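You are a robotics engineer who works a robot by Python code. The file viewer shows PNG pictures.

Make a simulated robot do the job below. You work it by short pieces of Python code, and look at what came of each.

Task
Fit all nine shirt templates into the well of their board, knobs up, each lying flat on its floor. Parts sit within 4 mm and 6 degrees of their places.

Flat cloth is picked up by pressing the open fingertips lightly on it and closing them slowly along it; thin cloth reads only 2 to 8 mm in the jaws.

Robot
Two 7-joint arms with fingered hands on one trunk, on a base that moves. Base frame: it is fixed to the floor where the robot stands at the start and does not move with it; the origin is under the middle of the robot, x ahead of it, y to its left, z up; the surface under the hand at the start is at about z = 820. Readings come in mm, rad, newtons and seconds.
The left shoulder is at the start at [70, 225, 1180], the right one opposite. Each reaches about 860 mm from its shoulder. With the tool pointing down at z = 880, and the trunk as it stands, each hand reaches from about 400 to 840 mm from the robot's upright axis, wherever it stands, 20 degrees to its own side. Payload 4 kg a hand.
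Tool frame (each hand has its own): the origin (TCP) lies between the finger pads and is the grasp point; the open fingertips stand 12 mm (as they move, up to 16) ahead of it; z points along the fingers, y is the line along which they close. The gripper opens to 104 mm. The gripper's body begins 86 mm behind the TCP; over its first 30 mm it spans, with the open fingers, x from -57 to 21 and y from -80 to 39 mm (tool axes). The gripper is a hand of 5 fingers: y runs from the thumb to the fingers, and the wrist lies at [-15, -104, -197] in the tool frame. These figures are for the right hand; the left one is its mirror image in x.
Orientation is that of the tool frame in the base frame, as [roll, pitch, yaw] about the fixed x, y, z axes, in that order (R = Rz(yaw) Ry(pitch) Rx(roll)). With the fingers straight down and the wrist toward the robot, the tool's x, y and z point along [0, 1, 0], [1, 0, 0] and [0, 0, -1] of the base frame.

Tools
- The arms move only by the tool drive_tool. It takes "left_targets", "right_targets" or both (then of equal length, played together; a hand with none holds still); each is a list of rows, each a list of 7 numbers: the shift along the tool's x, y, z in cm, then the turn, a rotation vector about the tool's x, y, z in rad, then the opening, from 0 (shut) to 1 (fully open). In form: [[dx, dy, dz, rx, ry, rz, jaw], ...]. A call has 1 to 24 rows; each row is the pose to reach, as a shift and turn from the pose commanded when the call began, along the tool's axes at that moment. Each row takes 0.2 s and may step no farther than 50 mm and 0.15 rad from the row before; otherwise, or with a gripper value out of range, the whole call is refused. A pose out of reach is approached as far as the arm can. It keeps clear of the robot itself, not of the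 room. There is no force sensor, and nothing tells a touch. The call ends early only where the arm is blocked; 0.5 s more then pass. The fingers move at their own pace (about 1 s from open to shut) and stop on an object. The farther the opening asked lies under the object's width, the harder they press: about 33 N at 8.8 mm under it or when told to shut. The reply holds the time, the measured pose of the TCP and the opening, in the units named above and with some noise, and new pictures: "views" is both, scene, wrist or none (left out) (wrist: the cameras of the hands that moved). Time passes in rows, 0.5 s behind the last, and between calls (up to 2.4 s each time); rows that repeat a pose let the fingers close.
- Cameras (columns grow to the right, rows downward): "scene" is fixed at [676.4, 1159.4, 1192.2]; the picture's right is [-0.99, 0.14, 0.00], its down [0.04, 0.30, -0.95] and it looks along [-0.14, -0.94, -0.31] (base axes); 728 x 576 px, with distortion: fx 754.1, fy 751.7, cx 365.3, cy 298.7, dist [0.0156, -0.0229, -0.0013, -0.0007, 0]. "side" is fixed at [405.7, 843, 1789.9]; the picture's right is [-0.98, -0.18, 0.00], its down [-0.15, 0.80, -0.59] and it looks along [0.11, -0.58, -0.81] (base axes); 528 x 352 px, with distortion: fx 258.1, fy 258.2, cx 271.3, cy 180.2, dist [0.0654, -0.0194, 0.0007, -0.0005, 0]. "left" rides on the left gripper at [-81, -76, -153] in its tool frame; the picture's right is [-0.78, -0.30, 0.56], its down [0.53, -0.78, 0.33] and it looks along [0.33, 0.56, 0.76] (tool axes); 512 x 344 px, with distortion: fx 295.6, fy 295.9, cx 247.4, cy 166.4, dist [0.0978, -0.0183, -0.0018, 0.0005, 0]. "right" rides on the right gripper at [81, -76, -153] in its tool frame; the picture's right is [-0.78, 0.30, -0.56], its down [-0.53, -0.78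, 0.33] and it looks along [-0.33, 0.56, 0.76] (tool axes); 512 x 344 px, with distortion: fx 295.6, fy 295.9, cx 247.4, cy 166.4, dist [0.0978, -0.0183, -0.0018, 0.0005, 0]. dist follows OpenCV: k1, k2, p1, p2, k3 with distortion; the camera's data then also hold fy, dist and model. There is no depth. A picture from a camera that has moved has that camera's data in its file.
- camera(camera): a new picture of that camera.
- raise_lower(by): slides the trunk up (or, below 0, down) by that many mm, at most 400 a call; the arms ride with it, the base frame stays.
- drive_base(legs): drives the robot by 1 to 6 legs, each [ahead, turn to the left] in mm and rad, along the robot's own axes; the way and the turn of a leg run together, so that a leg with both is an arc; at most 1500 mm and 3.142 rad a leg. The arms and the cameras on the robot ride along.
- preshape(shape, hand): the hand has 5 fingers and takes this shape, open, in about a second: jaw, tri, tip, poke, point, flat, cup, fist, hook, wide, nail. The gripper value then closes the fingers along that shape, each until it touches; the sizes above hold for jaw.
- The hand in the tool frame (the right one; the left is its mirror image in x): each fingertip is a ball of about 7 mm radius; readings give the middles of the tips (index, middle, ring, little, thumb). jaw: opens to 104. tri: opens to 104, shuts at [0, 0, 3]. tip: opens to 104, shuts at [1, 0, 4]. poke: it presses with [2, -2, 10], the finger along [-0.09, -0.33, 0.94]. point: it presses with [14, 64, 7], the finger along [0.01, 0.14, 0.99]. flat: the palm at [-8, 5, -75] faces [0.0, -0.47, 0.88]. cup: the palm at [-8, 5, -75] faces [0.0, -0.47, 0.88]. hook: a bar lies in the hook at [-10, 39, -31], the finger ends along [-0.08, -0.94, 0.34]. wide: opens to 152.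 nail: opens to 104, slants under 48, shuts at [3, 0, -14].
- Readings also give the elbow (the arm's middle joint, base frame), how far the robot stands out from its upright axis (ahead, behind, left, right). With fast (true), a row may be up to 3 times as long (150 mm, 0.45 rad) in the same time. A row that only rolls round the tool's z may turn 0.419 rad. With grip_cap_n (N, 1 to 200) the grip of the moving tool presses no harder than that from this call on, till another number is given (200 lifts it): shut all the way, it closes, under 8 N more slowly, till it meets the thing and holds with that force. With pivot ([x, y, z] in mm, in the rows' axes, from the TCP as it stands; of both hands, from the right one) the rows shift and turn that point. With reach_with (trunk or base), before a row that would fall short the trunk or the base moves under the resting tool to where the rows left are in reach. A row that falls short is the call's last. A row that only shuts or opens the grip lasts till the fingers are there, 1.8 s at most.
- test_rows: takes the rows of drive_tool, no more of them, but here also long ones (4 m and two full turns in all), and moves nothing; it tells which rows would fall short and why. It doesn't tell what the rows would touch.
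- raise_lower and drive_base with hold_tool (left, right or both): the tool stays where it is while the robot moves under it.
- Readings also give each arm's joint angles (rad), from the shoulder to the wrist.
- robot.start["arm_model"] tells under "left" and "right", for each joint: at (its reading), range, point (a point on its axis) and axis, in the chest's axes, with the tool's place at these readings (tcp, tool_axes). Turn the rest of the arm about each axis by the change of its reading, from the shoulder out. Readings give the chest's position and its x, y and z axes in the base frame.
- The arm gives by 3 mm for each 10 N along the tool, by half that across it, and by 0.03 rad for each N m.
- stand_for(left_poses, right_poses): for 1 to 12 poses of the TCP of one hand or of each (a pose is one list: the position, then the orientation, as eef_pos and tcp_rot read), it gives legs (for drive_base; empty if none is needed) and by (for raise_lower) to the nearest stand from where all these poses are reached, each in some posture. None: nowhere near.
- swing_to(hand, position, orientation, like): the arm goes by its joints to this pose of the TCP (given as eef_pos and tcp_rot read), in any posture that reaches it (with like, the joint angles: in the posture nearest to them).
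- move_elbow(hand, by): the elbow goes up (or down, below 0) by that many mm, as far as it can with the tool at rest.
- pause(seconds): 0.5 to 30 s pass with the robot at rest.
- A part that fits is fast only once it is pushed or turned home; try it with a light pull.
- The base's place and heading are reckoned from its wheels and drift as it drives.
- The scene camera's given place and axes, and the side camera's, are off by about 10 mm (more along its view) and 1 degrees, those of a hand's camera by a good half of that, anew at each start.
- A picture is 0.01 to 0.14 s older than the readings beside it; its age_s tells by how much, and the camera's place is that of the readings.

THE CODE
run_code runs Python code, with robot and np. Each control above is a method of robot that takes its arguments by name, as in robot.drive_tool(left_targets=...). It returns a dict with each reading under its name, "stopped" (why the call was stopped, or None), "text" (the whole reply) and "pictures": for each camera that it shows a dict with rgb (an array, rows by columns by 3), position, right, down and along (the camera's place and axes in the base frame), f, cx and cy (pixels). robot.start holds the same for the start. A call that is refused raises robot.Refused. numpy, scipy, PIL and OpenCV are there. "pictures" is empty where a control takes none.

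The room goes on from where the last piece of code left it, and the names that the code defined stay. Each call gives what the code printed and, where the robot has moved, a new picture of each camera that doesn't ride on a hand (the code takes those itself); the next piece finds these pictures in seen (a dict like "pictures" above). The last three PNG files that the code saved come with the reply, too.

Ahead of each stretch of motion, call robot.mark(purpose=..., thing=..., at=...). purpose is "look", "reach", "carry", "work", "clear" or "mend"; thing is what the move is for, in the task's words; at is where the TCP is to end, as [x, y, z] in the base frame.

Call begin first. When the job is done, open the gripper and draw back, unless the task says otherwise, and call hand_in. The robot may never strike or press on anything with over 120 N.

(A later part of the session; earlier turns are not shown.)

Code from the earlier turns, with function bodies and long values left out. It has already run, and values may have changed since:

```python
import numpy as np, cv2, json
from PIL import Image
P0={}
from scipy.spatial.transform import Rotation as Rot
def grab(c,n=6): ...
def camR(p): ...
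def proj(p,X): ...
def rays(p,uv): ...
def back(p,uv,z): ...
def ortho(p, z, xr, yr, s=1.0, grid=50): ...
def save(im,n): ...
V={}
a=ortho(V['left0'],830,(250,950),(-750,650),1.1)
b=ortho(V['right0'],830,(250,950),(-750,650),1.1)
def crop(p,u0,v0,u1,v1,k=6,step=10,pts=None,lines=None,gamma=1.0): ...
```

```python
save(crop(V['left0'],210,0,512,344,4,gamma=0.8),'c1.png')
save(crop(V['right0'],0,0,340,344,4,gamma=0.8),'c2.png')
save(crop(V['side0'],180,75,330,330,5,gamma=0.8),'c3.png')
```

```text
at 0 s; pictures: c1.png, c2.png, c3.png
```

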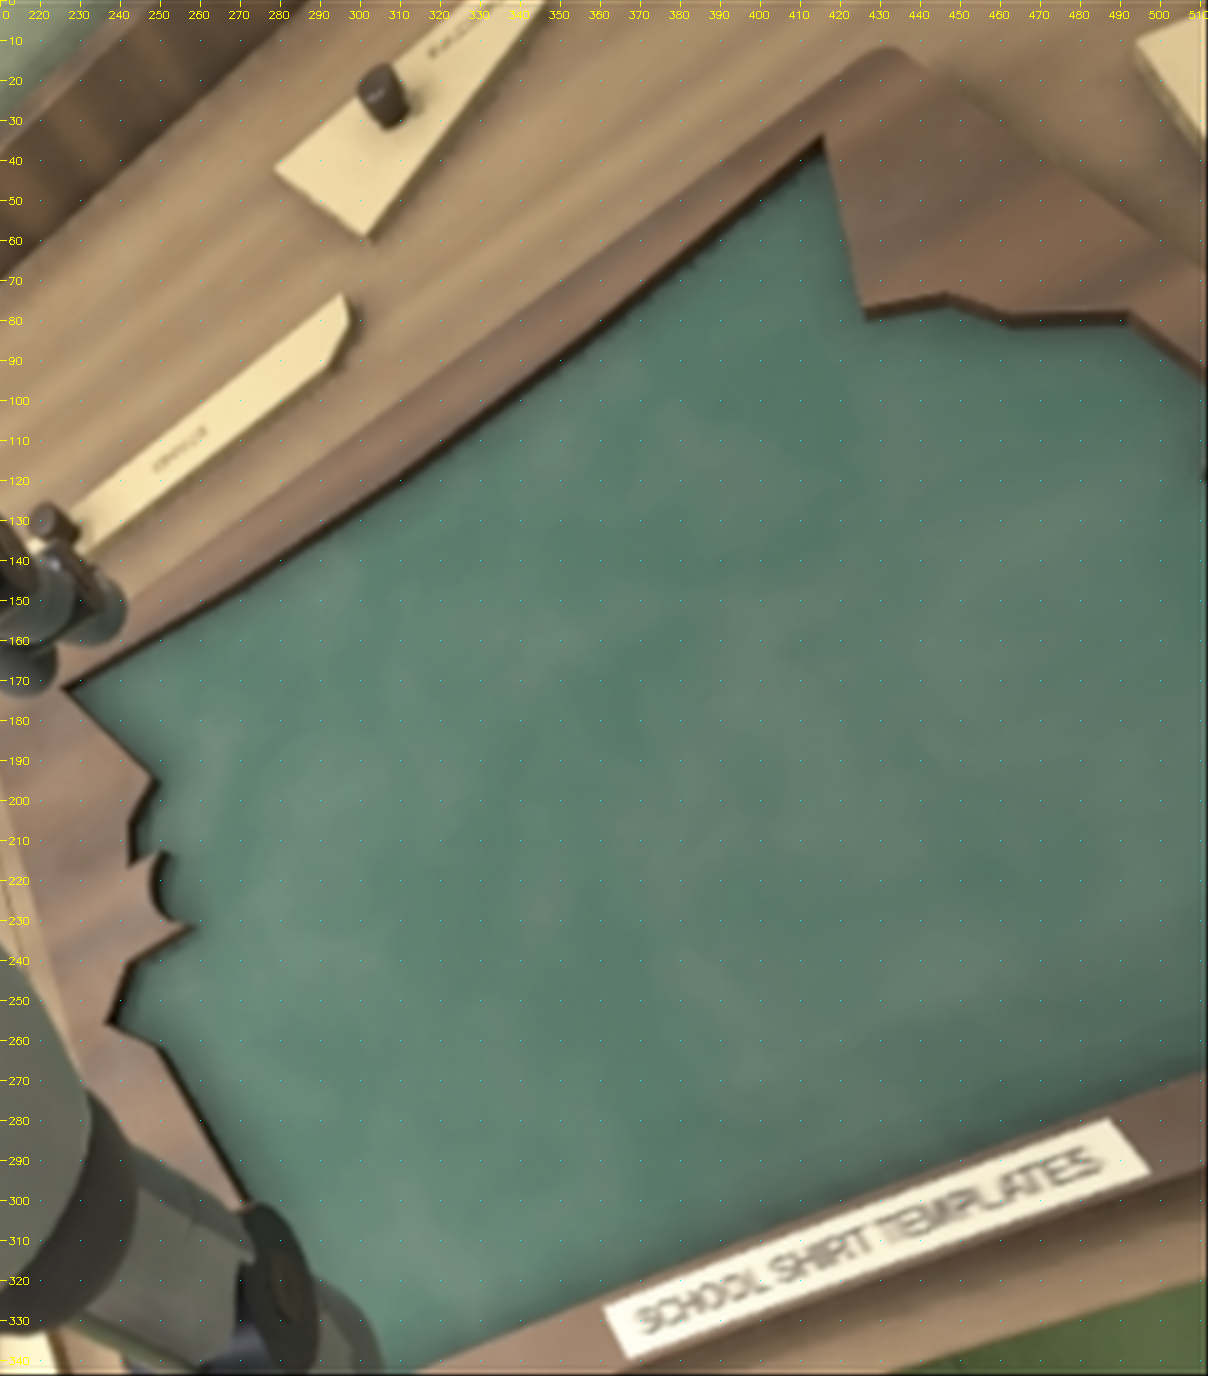

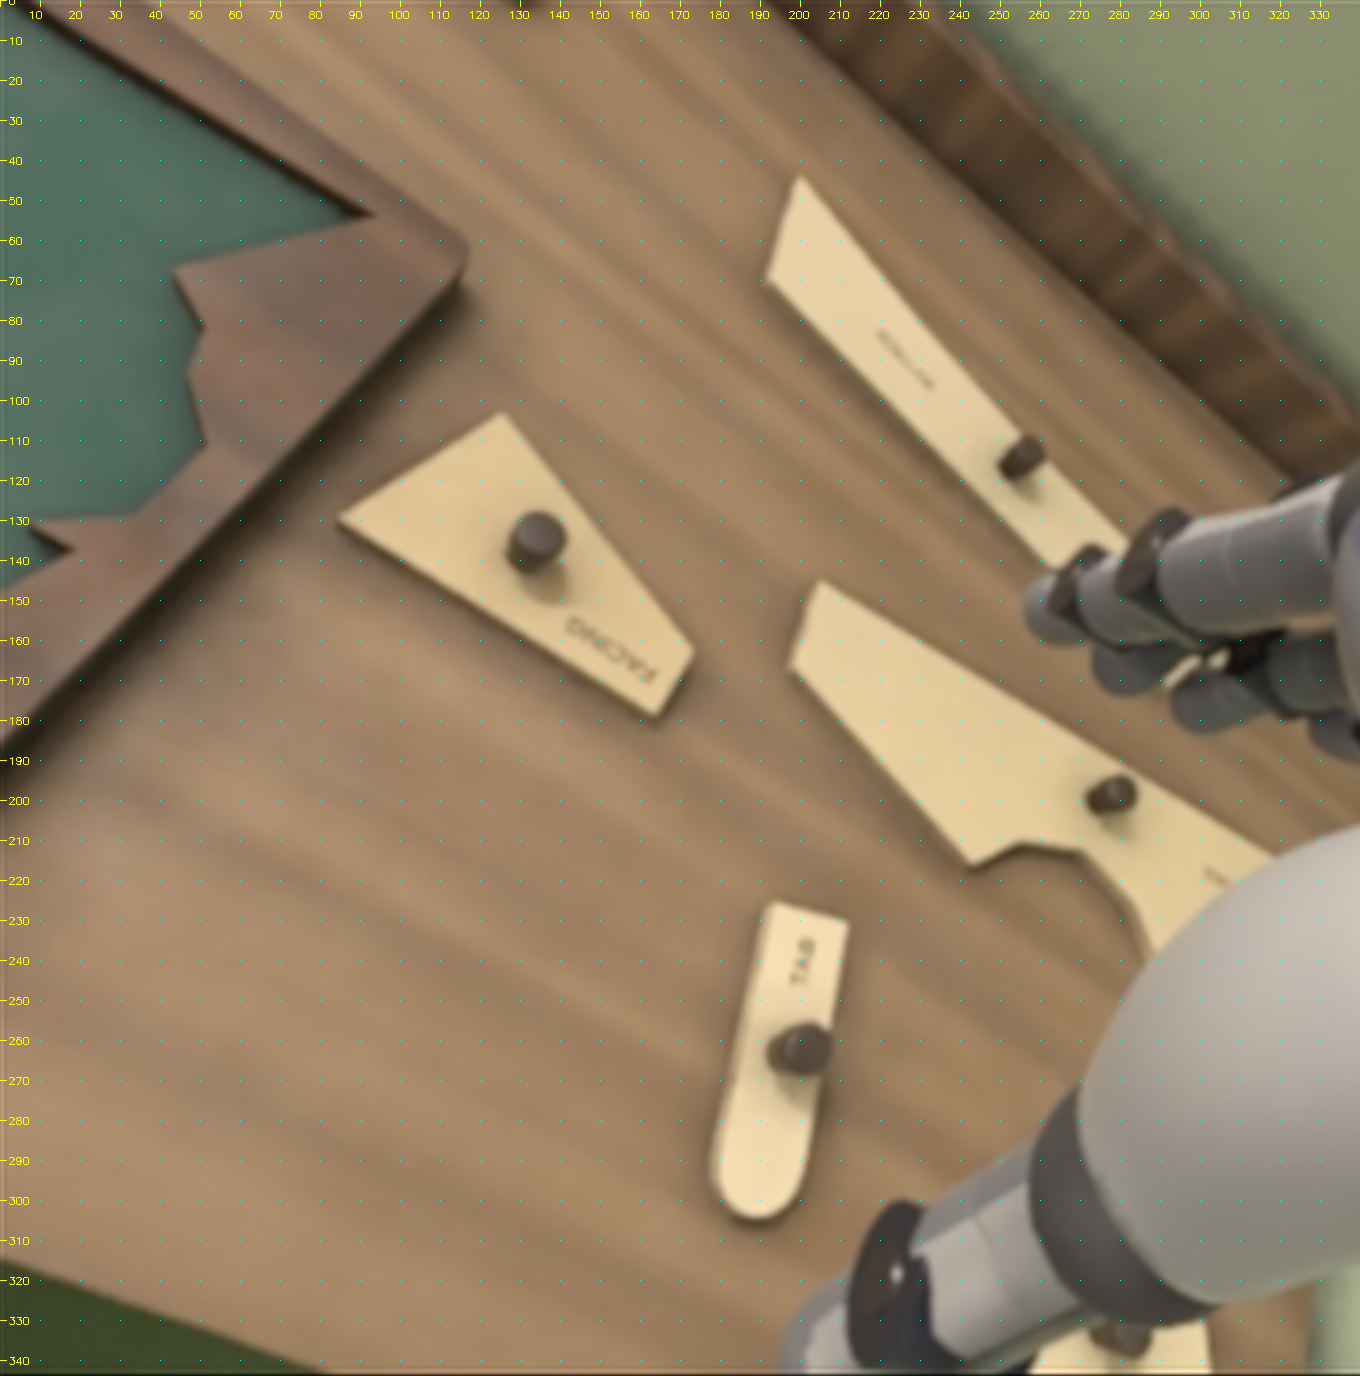

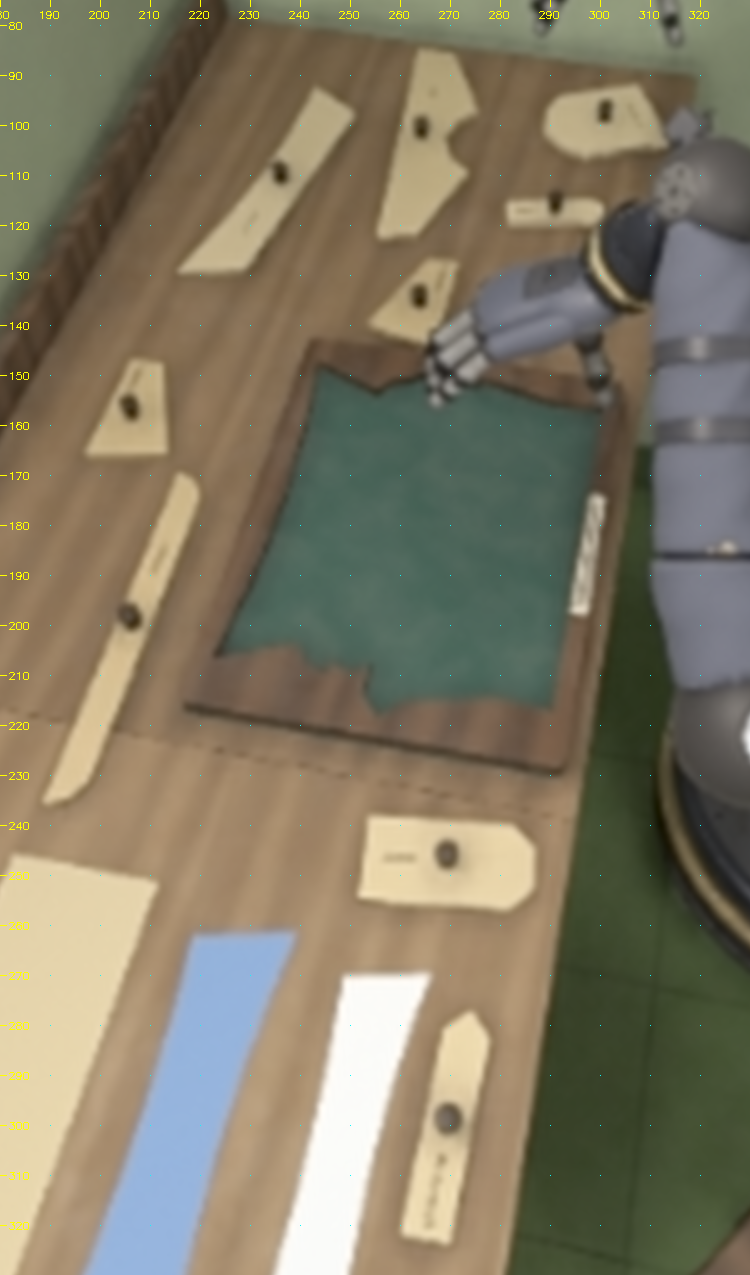

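```python
from scipy.optimize import least_squares
obs={
'W_FL':dict(scene0=(239.5,355.5),left0=(225.5,171.8),side0=(223.3,206.2)),
'W_FR':dict(scene0=(245.3,270.7),left0=(416,33),right0=(94.5,53.5),side0=(243.5,148)),
'W_R1':dict(scene0=(286.5,274.5),left0=(426,77),right0=(43,66.7),side0=(255.5,152.8)),
'W_R2':dict(scene0=(294,271),left0=(446.5,73),right0=(51,81.5)),
'W_R3':dict(scene0=(305,269.5),left0=(462.5,78),right0=(47,93)),
'W_R4':dict(scene0=(315,266),left0=(492,77.3),right0=(51.8,111.3)),
'W_R5':dict(scene0=(335.5,266),right0=(34,128.3)),
'W_R6':dict(scene0=(346.3,268.3),right0=(6.5,130.3)),
'W_R7':dict(scene0=(346.5,265.8),right0=(19,137)),
'W_R8':dict(scene0=(393,268)),
'W_NR':dict(scene0=(421,266.2)),
'W_NL':dict(scene0=(475.5,344),side0=(290.3,216.7)),
'W_L9':dict(scene0=(440,344.5)),
'W_L1':dict(scene0=(295,344.5),left0=(248,194.3),side0=(239.8,204)),
'W_L2':dict(scene0=(305,349),left0=(242,205)),
'W_L3':dict(scene0=(320.7,350.7),left0=(242,216.7)),
'W_L4':dict(scene0=(321.5,346.8),left0=(251,212.5)),
'W_L5':dict(scene0=(348.5,345),left0=(257.5,231.5)),
'W_L6':dict(scene0=(350,354),left0=(241.5,240.5)),
'W_L7':dict(scene0=(367.5,359.7),left0=(236,255.7),side0=(255.7,217.8)),
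'W_L8':dict(scene0=(379,353.3),left0=(249,262)),
'W_lab1':dict(scene0=(437.2,286.4),left0=(487.3,279.3)),
'W_lab2':dict(scene0=(444.6,286.2),left0=(498,293)),
'W_lab3':dict(scene0=(467,316.2),left0=(367,339.7)),
'W_lab4':dict(scene0=(458.7,316.6),left0=(360.7,326.7)),
'C1':dict(scene0=(139,262.3),right0=(200.3,43.3),side0=(215,129.5)),
'C2':dict(scene0=(180.3,258.7),right0=(191.5,68.7),side0=(229.3,129)),
'C3':dict(scene0=(219.7,220.8),side0=(251,97.8)),
'C4':dict(scene0=(192.5,217.3),side0=(243.3,92)),
'Y1':dict(scene0=(254,244.3),right0=(205.3,144.8),side0=(255.5,122.5)),
'Y2':dict(scene0=(277.5,242.7),right0=(198,165.5),side0=(263.5,122)),
'Y3':dict(scene0=(292.5,228),right0=(243.5,216),side0=(273.8,109.5)),
'Y4':dict(right0=(255.5,210.3)),'Y5':dict(right0=(270.5,212.5)),'Y6':dict(right0=(283.5,226)),
'Y7':dict(scene0=(286.5,216.3),side0=(275.7,97.5)),
'Y8':dict(scene0=(265,206.7),side0=(271,85.3)),
'Y9':dict(scene0=(243.5,207),side0=(263.7,84.3)),
'FB1':dict(right0=(125.7,102.7),left0=(494,10.5),side0=(253.5,139.7)),
'FB2':dict(right0=(84.5,129.5)),
'FB3':dict(right0=(164,178.5),scene0=(306.7,247.3),side0=(271.7,127)),
'FB4':dict(right0=(173.7,162.5),side0=(265.5,126.3)),
'FA1':dict(scene0=(106.3,313.5),left0=(278.3,41.7),side0=(197,165.7)),
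'FA2':dict(scene0=(162,308.3),left0=(301,58.7),side0=(213.5,165.7)),
'FA3':dict(scene0=(144.5,285.2),side0=(212.7,147.3)),
'FA4':dict(scene0=(123,285.5),side0=(206.3,146.5)),
'T1':dict(scene0=(325,236.5),right0=(193.7,225.2)),
'T2':dict(scene0=(320,232.7),right0=(212.3,230.5)),
'T3':dict(right0=(188,304.3)),
'U1':dict(scene0=(387.3,398.8),side0=(253.5,238)),'U2':dict(scene0=(405.5,427.7),side0=(251.7,254.5)),
'U3':dict(scene0=(510.5,415.3),side0=(281.7,257)),'U4':dict(scene0=(518.7,406),side0=(287,252)),
'U5':dict(scene0=(506,393),side0=(287,244)),'U6':dict(scene0=(485.5,387.7),side0=(282.5,239.5)),
'P1':dict(scene0=(521.3,454.3),side0=(274.5,277)),'P2':dict(scene0=(509.3,465),side0=(269,280.5)),
'P3':dict(scene0=(557,554.5),side0=(260,322)),'P4':dict(scene0=(598.3,552),side0=(270,324)),'P5':dict(scene0=(543,462.7),side0=(278,282.5)),
'S1':dict(left0=(296,73),scene0=(174.5,312.3)),'S2':dict(left0=(297.3,80.7),scene0=(186.5,312.7)),'S3':dict(left0=(291.5,91.5),scene0=(193.7,317)),
'S4':dict(scene0=(140,429.5),side0=(188.5,236)),
'K1':dict(scene0=(390.8,215.3)),'K2':dict(scene0=(364,206.3),side0=(308,91.7)),
}
def adj(p,d):
    # d: shift (3) and rotvec (3) in the camera's own axes
    q=dict(p); R=camR(p)
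    q['position']=p['position']+R.T@d[:3]
    R2=Rot.from_rotvec(d[3:]).as_matrix().T@R
    q['right'],q['down'],q['along']=R2
    return q
cams=['scene0','side0','left0','right0']; names=list(obs)
x0=[np.zeros(24),[838,829]]
for n in names:
    c=[k for k in ['right0','left0','side0','scene0'] if k in obs[n]][0]
    x0.append(back(V[c],obs[n][c],835)[0,:2])
x0=np.concatenate(x0)
def res(x):
    r=[]
    for i,c in enumerate(cams):
        d=x[6*i:6*i+6]; p=adj(V[c],d); s=1 if i<2 else 0.55
        r+=list(d[:3]/(np.array([6,6,10])*s))+list(d[3:]/(0.012*s))
        idx=[j for j,n in enumerate(names) if c in obs[n]]
        X=np.array([[x[26+2*j],x[27+2*j],x[24] if names[j][0]=='W' else x[25]] for j in idx])
        r+=list(((proj(p,X)-np.array([obs[names[j]][c] for j in idx]))/0.4).ravel())
    r.append((x[25]-829)/5)
    return np.array(r)
sol=least_squares(res,x0,loss='soft_l1',x_scale='jac')
x=sol.x; np.set_printoptions(precision=3,suppress=True,linewidth=170)
print(x[:24].reshape(4,6),x[24:26],np.sqrt(np.mean(sol.fun**2)))
PT={n:x[26+2*j:28+2*j] for j,n in enumerate(names)}
for n in names: print(n,PT[n].round(1),end='; ')
D0={c:x[6*i:6*i+6] for i,c in enumerate(cams)}
A={c:adj(V[c],D0[c]) for c in cams}
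```

```text
[[ 1.711 -3.441 -5.008 -0.017  0.    -0.008]
 [ 2.629  4.968  3.451  0.012  0.001  0.   ]
 [-0.897 -1.54   1.974  0.003  0.001  0.019]
 [ 0.087  1.253  2.736 -0.002  0.002 -0.006]] [841.977 830.257] 0.6228212118321986
W_FL [703.9 328. ]; W_FR [700.6 -22.2]; W_R1 [634.2   6.6]; W_R2 [622.2 -10.8]; W_R3 [604.4 -17. ]; W_R4 [585.8 -34.9]; W_R5 [553.5 -34.6]; W_R6 [535.9 -17.1]; W_R7 [535.2 -30.5]; W_R8 [459.7  -9.4]; W_NR [411.6 -14.4]; W_NL [416.  327.3]; W_L9 [460.  323.7]; W_L1 [637.2 301.9]; W_L2 [626.2 318.7]; W_L3 [607.8 326. ]; W_L4 [605.4 308.6]; W_L5 [572.1 309.5]; W_L6 [573.8 340.8]; W_L7 [555.9 358.8]; W_L8 [538.5 340.7]; W_lab1 [410.7  97.1]; W_lab2 [398.5  97.4]; W_lab3 [399.5 229.3]; W_lab4 [411.8 229.2]; C1 [ 882.9 -132.6]; C2 [ 813.7 -145.3]; C3 [ 757.6 -434.9]; C4 [ 817.1 -478.4]; Y1 [ 686.3 -233.9]; Y2 [ 642.2 -239.1]; Y3 [ 606.9 -353.6]; Y4 [ 629.3 -372.9]; Y5 [ 642.8 -405.2]; Y6 [ 633.5 -441.6]; Y7 [ 614.9 -464.6]; Y8 [ 660.2 -574.6]; Y9 [ 709.1 -577.2]; FB1 [666.4 -93. ]; FB2 [592.2 -74.4]; FB3 [ 589.3 -200.8]; FB4 [ 622.6 -201.5]; FA1 [892.1 127.8]; FA2 [817.5 112.7]; FA3 [856.5  -0.2]; FA4 [889.2  -1.4]; T1 [ 547.7 -276.4]; T2 [ 555.  -308.8]; T3 [ 445.4 -317. ]; U1 [545.6 439.5]; U2 [538.3 505.2]; U3 [425.5 493.4]; U4 [409.7 473.3]; U5 [413.4 441.6]; U6 [432.1 426. ]; P1 [440.4 569.6]; P2 [457.5 586.1]; P3 [462.5 713.6]; P4 [430.1 714.8]; P5 [425.4 586.3]; S1 [798.2 132.9]; S2 [781.3 137.9]; S3 [770. 156.]; S4 [799.4 475.3]; K1 [ 385.8 -451.9]; K2 [ 431.2 -553.5];
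at 0 s; pictures: none, as the robot has not moved
```

```python
save(np.hstack([ortho(A[c],830.3,(360,730),(-610,-220),1.35) for c in ['side0','scene0','right0']]),'c1.png')
save(np.vstack([np.hstack([ortho(A[c],842,(380,740),(-70,390),1.7) for c in cc]) for cc in [['side0','scene0'],['left0','right0']]]),'c2.png')
save(np.hstack([crop(V['scene0'],310,195,400,245,9),crop(V['side0'],278,82,328,132,9)]),'c3.png')
```

```text
at 0 s; pictures: c1.png, c2.png, c3.png
```

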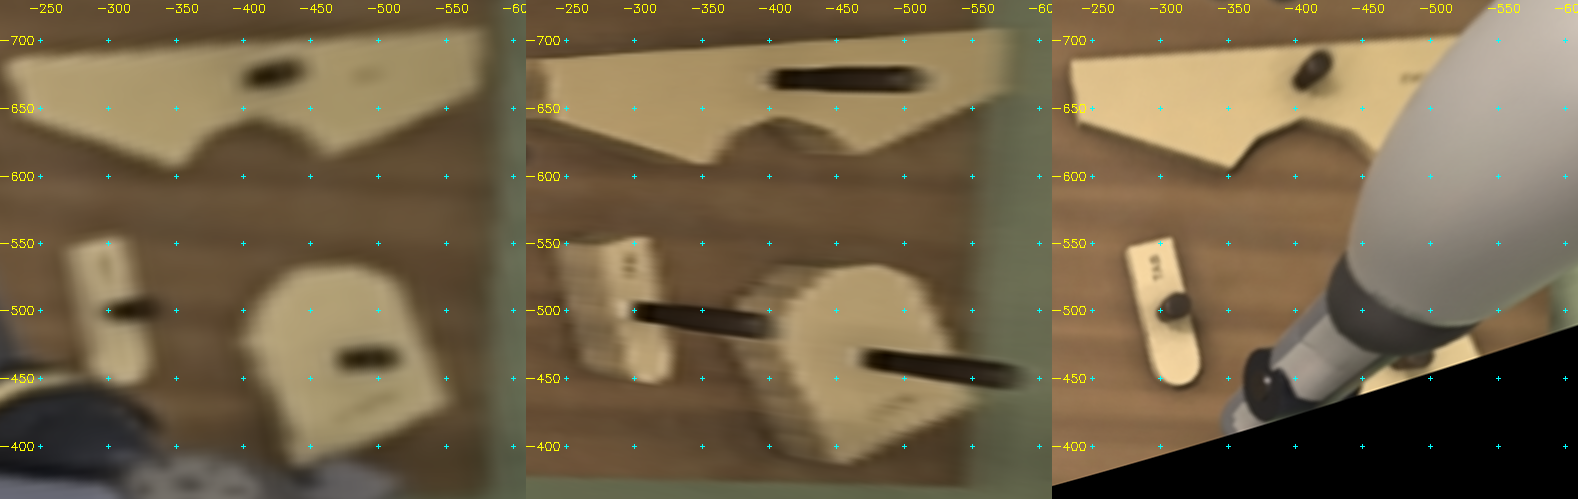

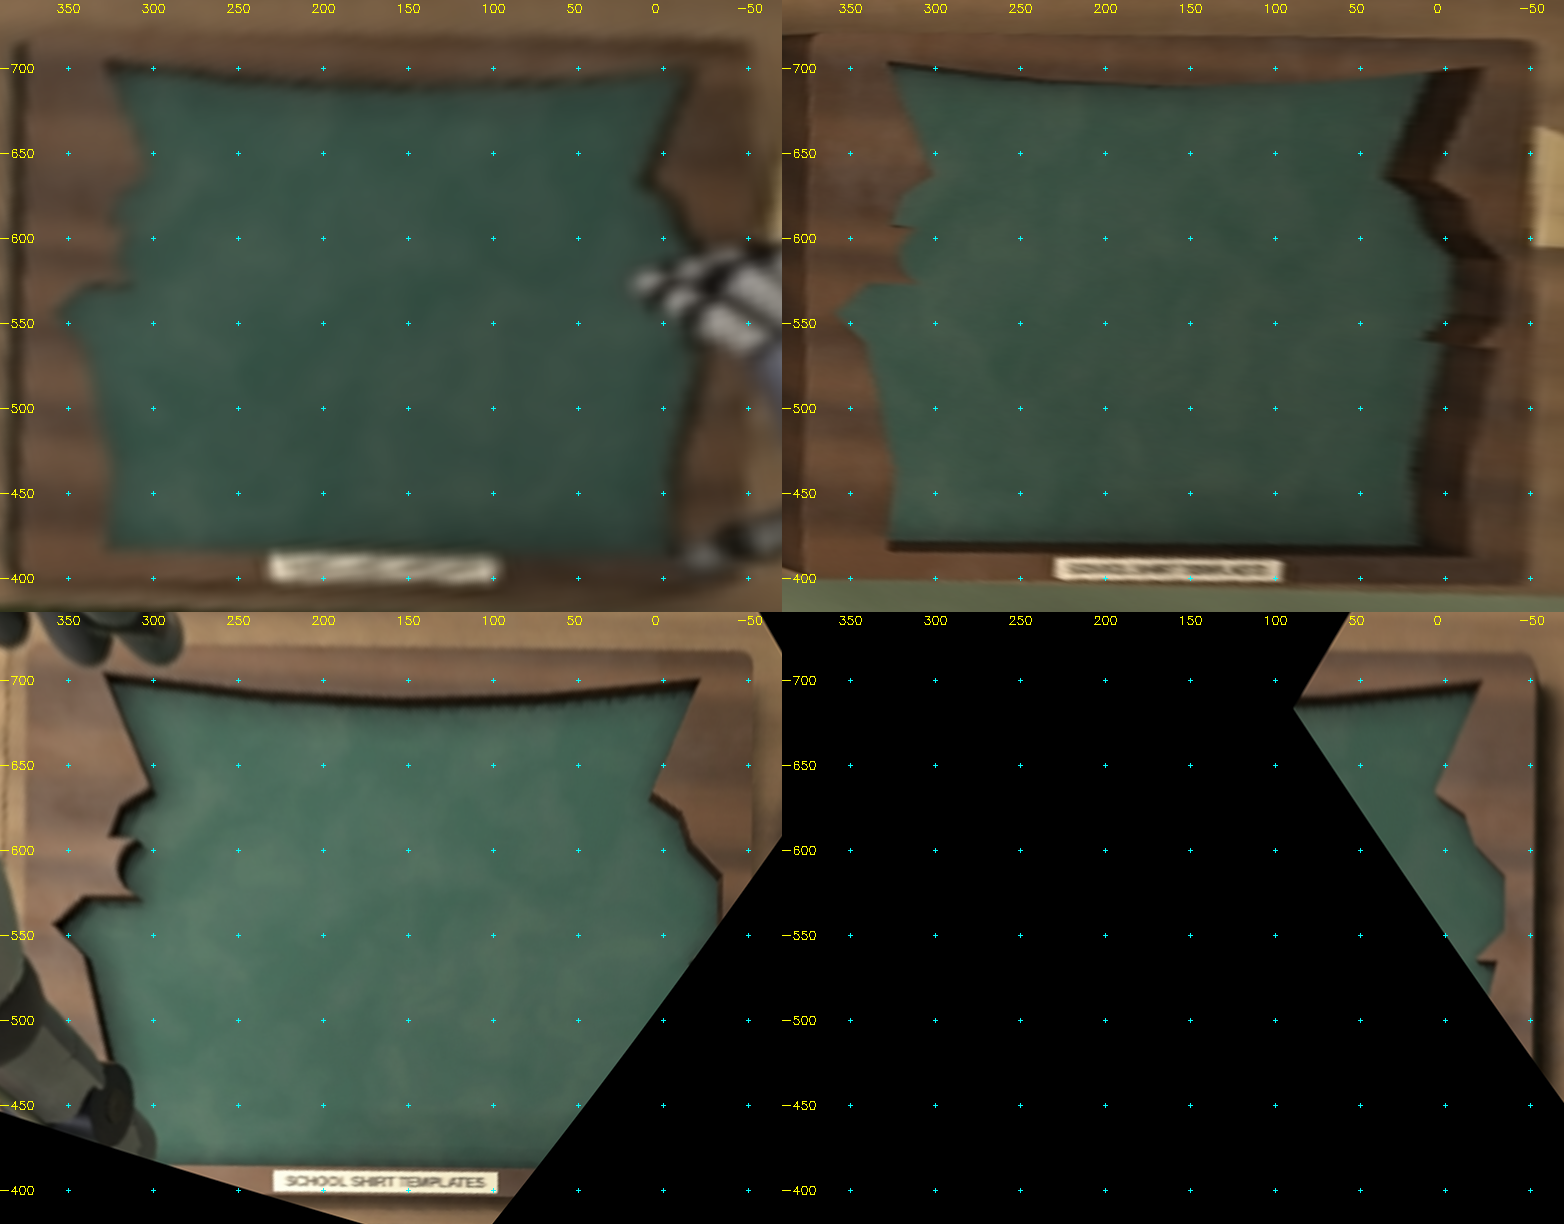

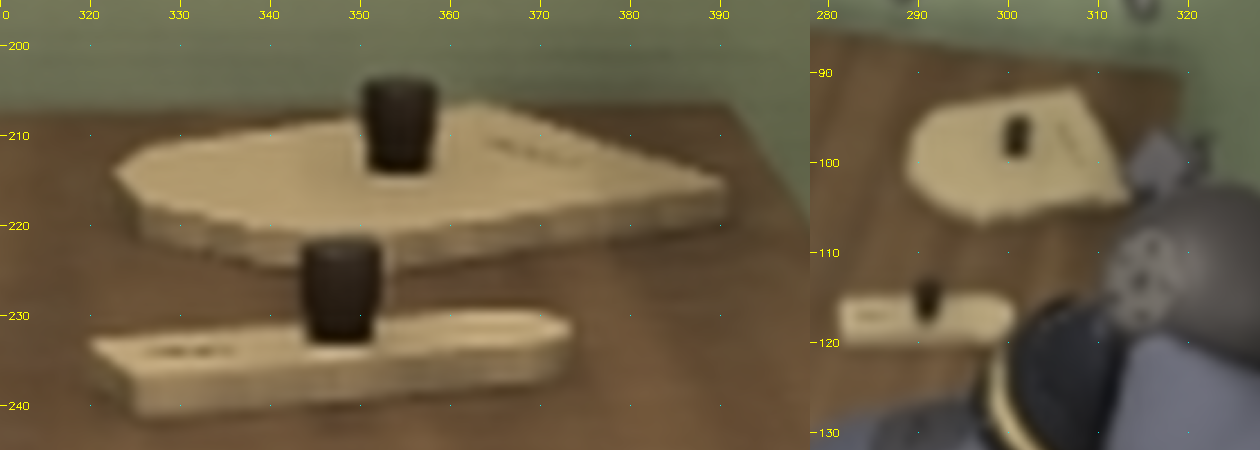

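```python
import time,os
t=time.time()
rs=[robot.camera(camera='right') for i in range(12)]
print(time.time()-t, rs[0].keys(), rs[0]['text'], os.cpu_count())
pp=np.array([r['pictures']['right']['position'] for r in rs]); print(pp.mean(0),pp.std(0))
Rs=Rot.from_matrix([camR(r['pictures']['right']) for r in rs]); print((Rs*Rs.mean().inv()).as_rotvec().std(0)*1000)
ims=np.array([r['pictures']['right']['rgb'] for r in rs],float); print(ims.std(0).mean())
AM=robot.start['arm_model']
def rotm(a,t):
    K=np.array([[0,-a[2],a[1]],[a[2],0,-a[0]],[-a[1],a[0],0]]); return np.eye(3)+np.sin(t)*K+(1-np.cos(t))*K@K
ARM={}
for h in ['left','right']:
    m=AM[h]; ax=np.array(m['axis']); ax/=np.linalg.norm(ax,axis=1,keepdims=True)
    u,s,vt=np.linalg.svd(np.array(m['tool_axes']).T)
    ARM[h]=dict(q0=np.array(m['at']),rng=np.array(m['range']),pt=np.array(m['point']),ax=ax,tcp=np.array(m['tcp']),R=u@vt)
def fk(h,q):
    a=ARM[h]; R=np.eye(3); t=np.zeros(3); P=[];W=[]
    for i in range(7):
        P.append(R@a['pt'][i]+t); W.append(R@a['ax'][i])
        Ri=rotm(a['ax'][i],q[i]-a['q0'][i]); t=t+R@(a['pt'][i]-Ri@a['pt'][i]); R=R@Ri
    return R@a['tcp']+t,R@a['R'],np.array(P),np.array(W)
for h in ARM:
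    p,R,P,W=fk(h,ARM[h]['q0']); print(h,np.linalg.norm(P[3]-P[1]),np.linalg.norm(P[5]-P[3]))
    q=ARM[h]['q0'].copy()
    for e in [0.035,0.3,0.5,0.8,2.51]:
        q[3]=e; p,R,P,W=fk(h,q); print(e,np.linalg.norm(P[5]-P[1]))
    print(fk(h,np.zeros(7)))
```

```text
6.626655340194702 dict_keys(['stopped', 'text', 'taken', 'pictures']) taken 2
[ 386.5 -132.4 1265.3] [0. 0. 0.]
[0. 0. 0.]
6.302400275479821
left 330.59820023708534 310.60787176116446
0.035 640.5568502848811
0.3 638.7568453115119
0.5 629.9819385935615
0.8 605.0743645089605
2.51 237.56437139974187
(array([  34.672,  209.965, -860.234]), array([[-0.   ,  0.799, -0.602],
       [ 1.   ,  0.   , -0.   ],
       [-0.   , -0.602, -0.799]]), array([[  69.8  ,  155.   ,    0.1  ],
       [  69.8  ,  225.   ,    0.1  ],
       [  69.75 ,  225.   ,  -98.901],
       [  89.894,  225.003, -329.886],
       [  69.882,  225.029, -429.033],
       [  69.881,  224.913, -639.854],
       [  69.897,  224.905, -694.834]]), array([[ 0., -1.,  0.],
       [ 1.,  0.,  0.],
       [-0.,  0.,  1.],
       [ 0., -1.,  0.],
       [-0.,  0.,  1.],
       [ 0., -1.,  0.],
       [-0.,  0.,  1.]]))
right 330.58425552345955 310.6105278318814
0.035 640.5477025455706
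0.3 638.7414369960079
0.5 629.9619664070334
0.8 605.0479143733404
2.51 237.51498086160214
(array([  34.742, -209.947, -860.234]), array([[ 0.   ,  0.799, -0.602],
       [ 1.   ,  0.   ,  0.   ],
       [ 0.   , -0.602, -0.799]]), array([[  69.8  , -155.   ,    0.1  ],
       [  69.8  , -225.   ,    0.1  ],
       [  69.748, -225.055,  -98.905],
       [  89.885, -225.004, -329.875],
       [  69.911, -225.078, -429.045],
       [  69.932, -225.025, -639.846],
       [  69.948, -225.03 , -694.826]]), array([[ 0., -1.,  0.],
       [-1.,  0., -0.],
       [ 0.,  0., -1.],
       [-0., -1., -0.],
       [ 0.,  0., -1.],
       [-0., -1., -0.],
       [ 0.,  0., -1.]]))
at 0 s; pictures: none, as the robot has not moved
```

```python
save(crop(V['side0'],190,0,528,352,4,step=20,gamma=0.7),'c1.png')
save(crop(V['scene0'],420,0,728,576,2.3,step=20,gamma=0.7),'c2.png')
print('floor/wall',back(A['side0'],[(400,185),(465,196)],0),back(A['scene0'],[(570,455),(630,451)],0))
print('table edge',back(A['scene0'],[(391,206),(497,358),(630,540)],821),back(A['right0'],[(0,315),(80,343)],821))
print('back',back(A['scene0'],[(131,209),(0,365)],821),back(A['left0'],[(210,67),(287,0)],821))
```

```text
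floor/wall [[-431.491 -601.852   -0.   ]
 [-918.426 -581.827    0.   ]] [[-237.987 -751.669    0.   ]
 [-431.756 -750.666    0.   ]]
table edge [[ 360.481 -592.914  821.   ]
 [ 386.707  326.276  821.   ]
 [ 392.445  692.577  821.   ]] [[ 370.511 -129.451  821.   ]
 [ 368.512 -214.616  821.   ]]
back [[ 967.371 -620.403  821.   ]
 [ 991.019  272.723  821.   ]] [[998.616 286.112 821.   ]
 [984.046  71.105 821.   ]]
at 0 s; pictures: c1.png, c2.png
```

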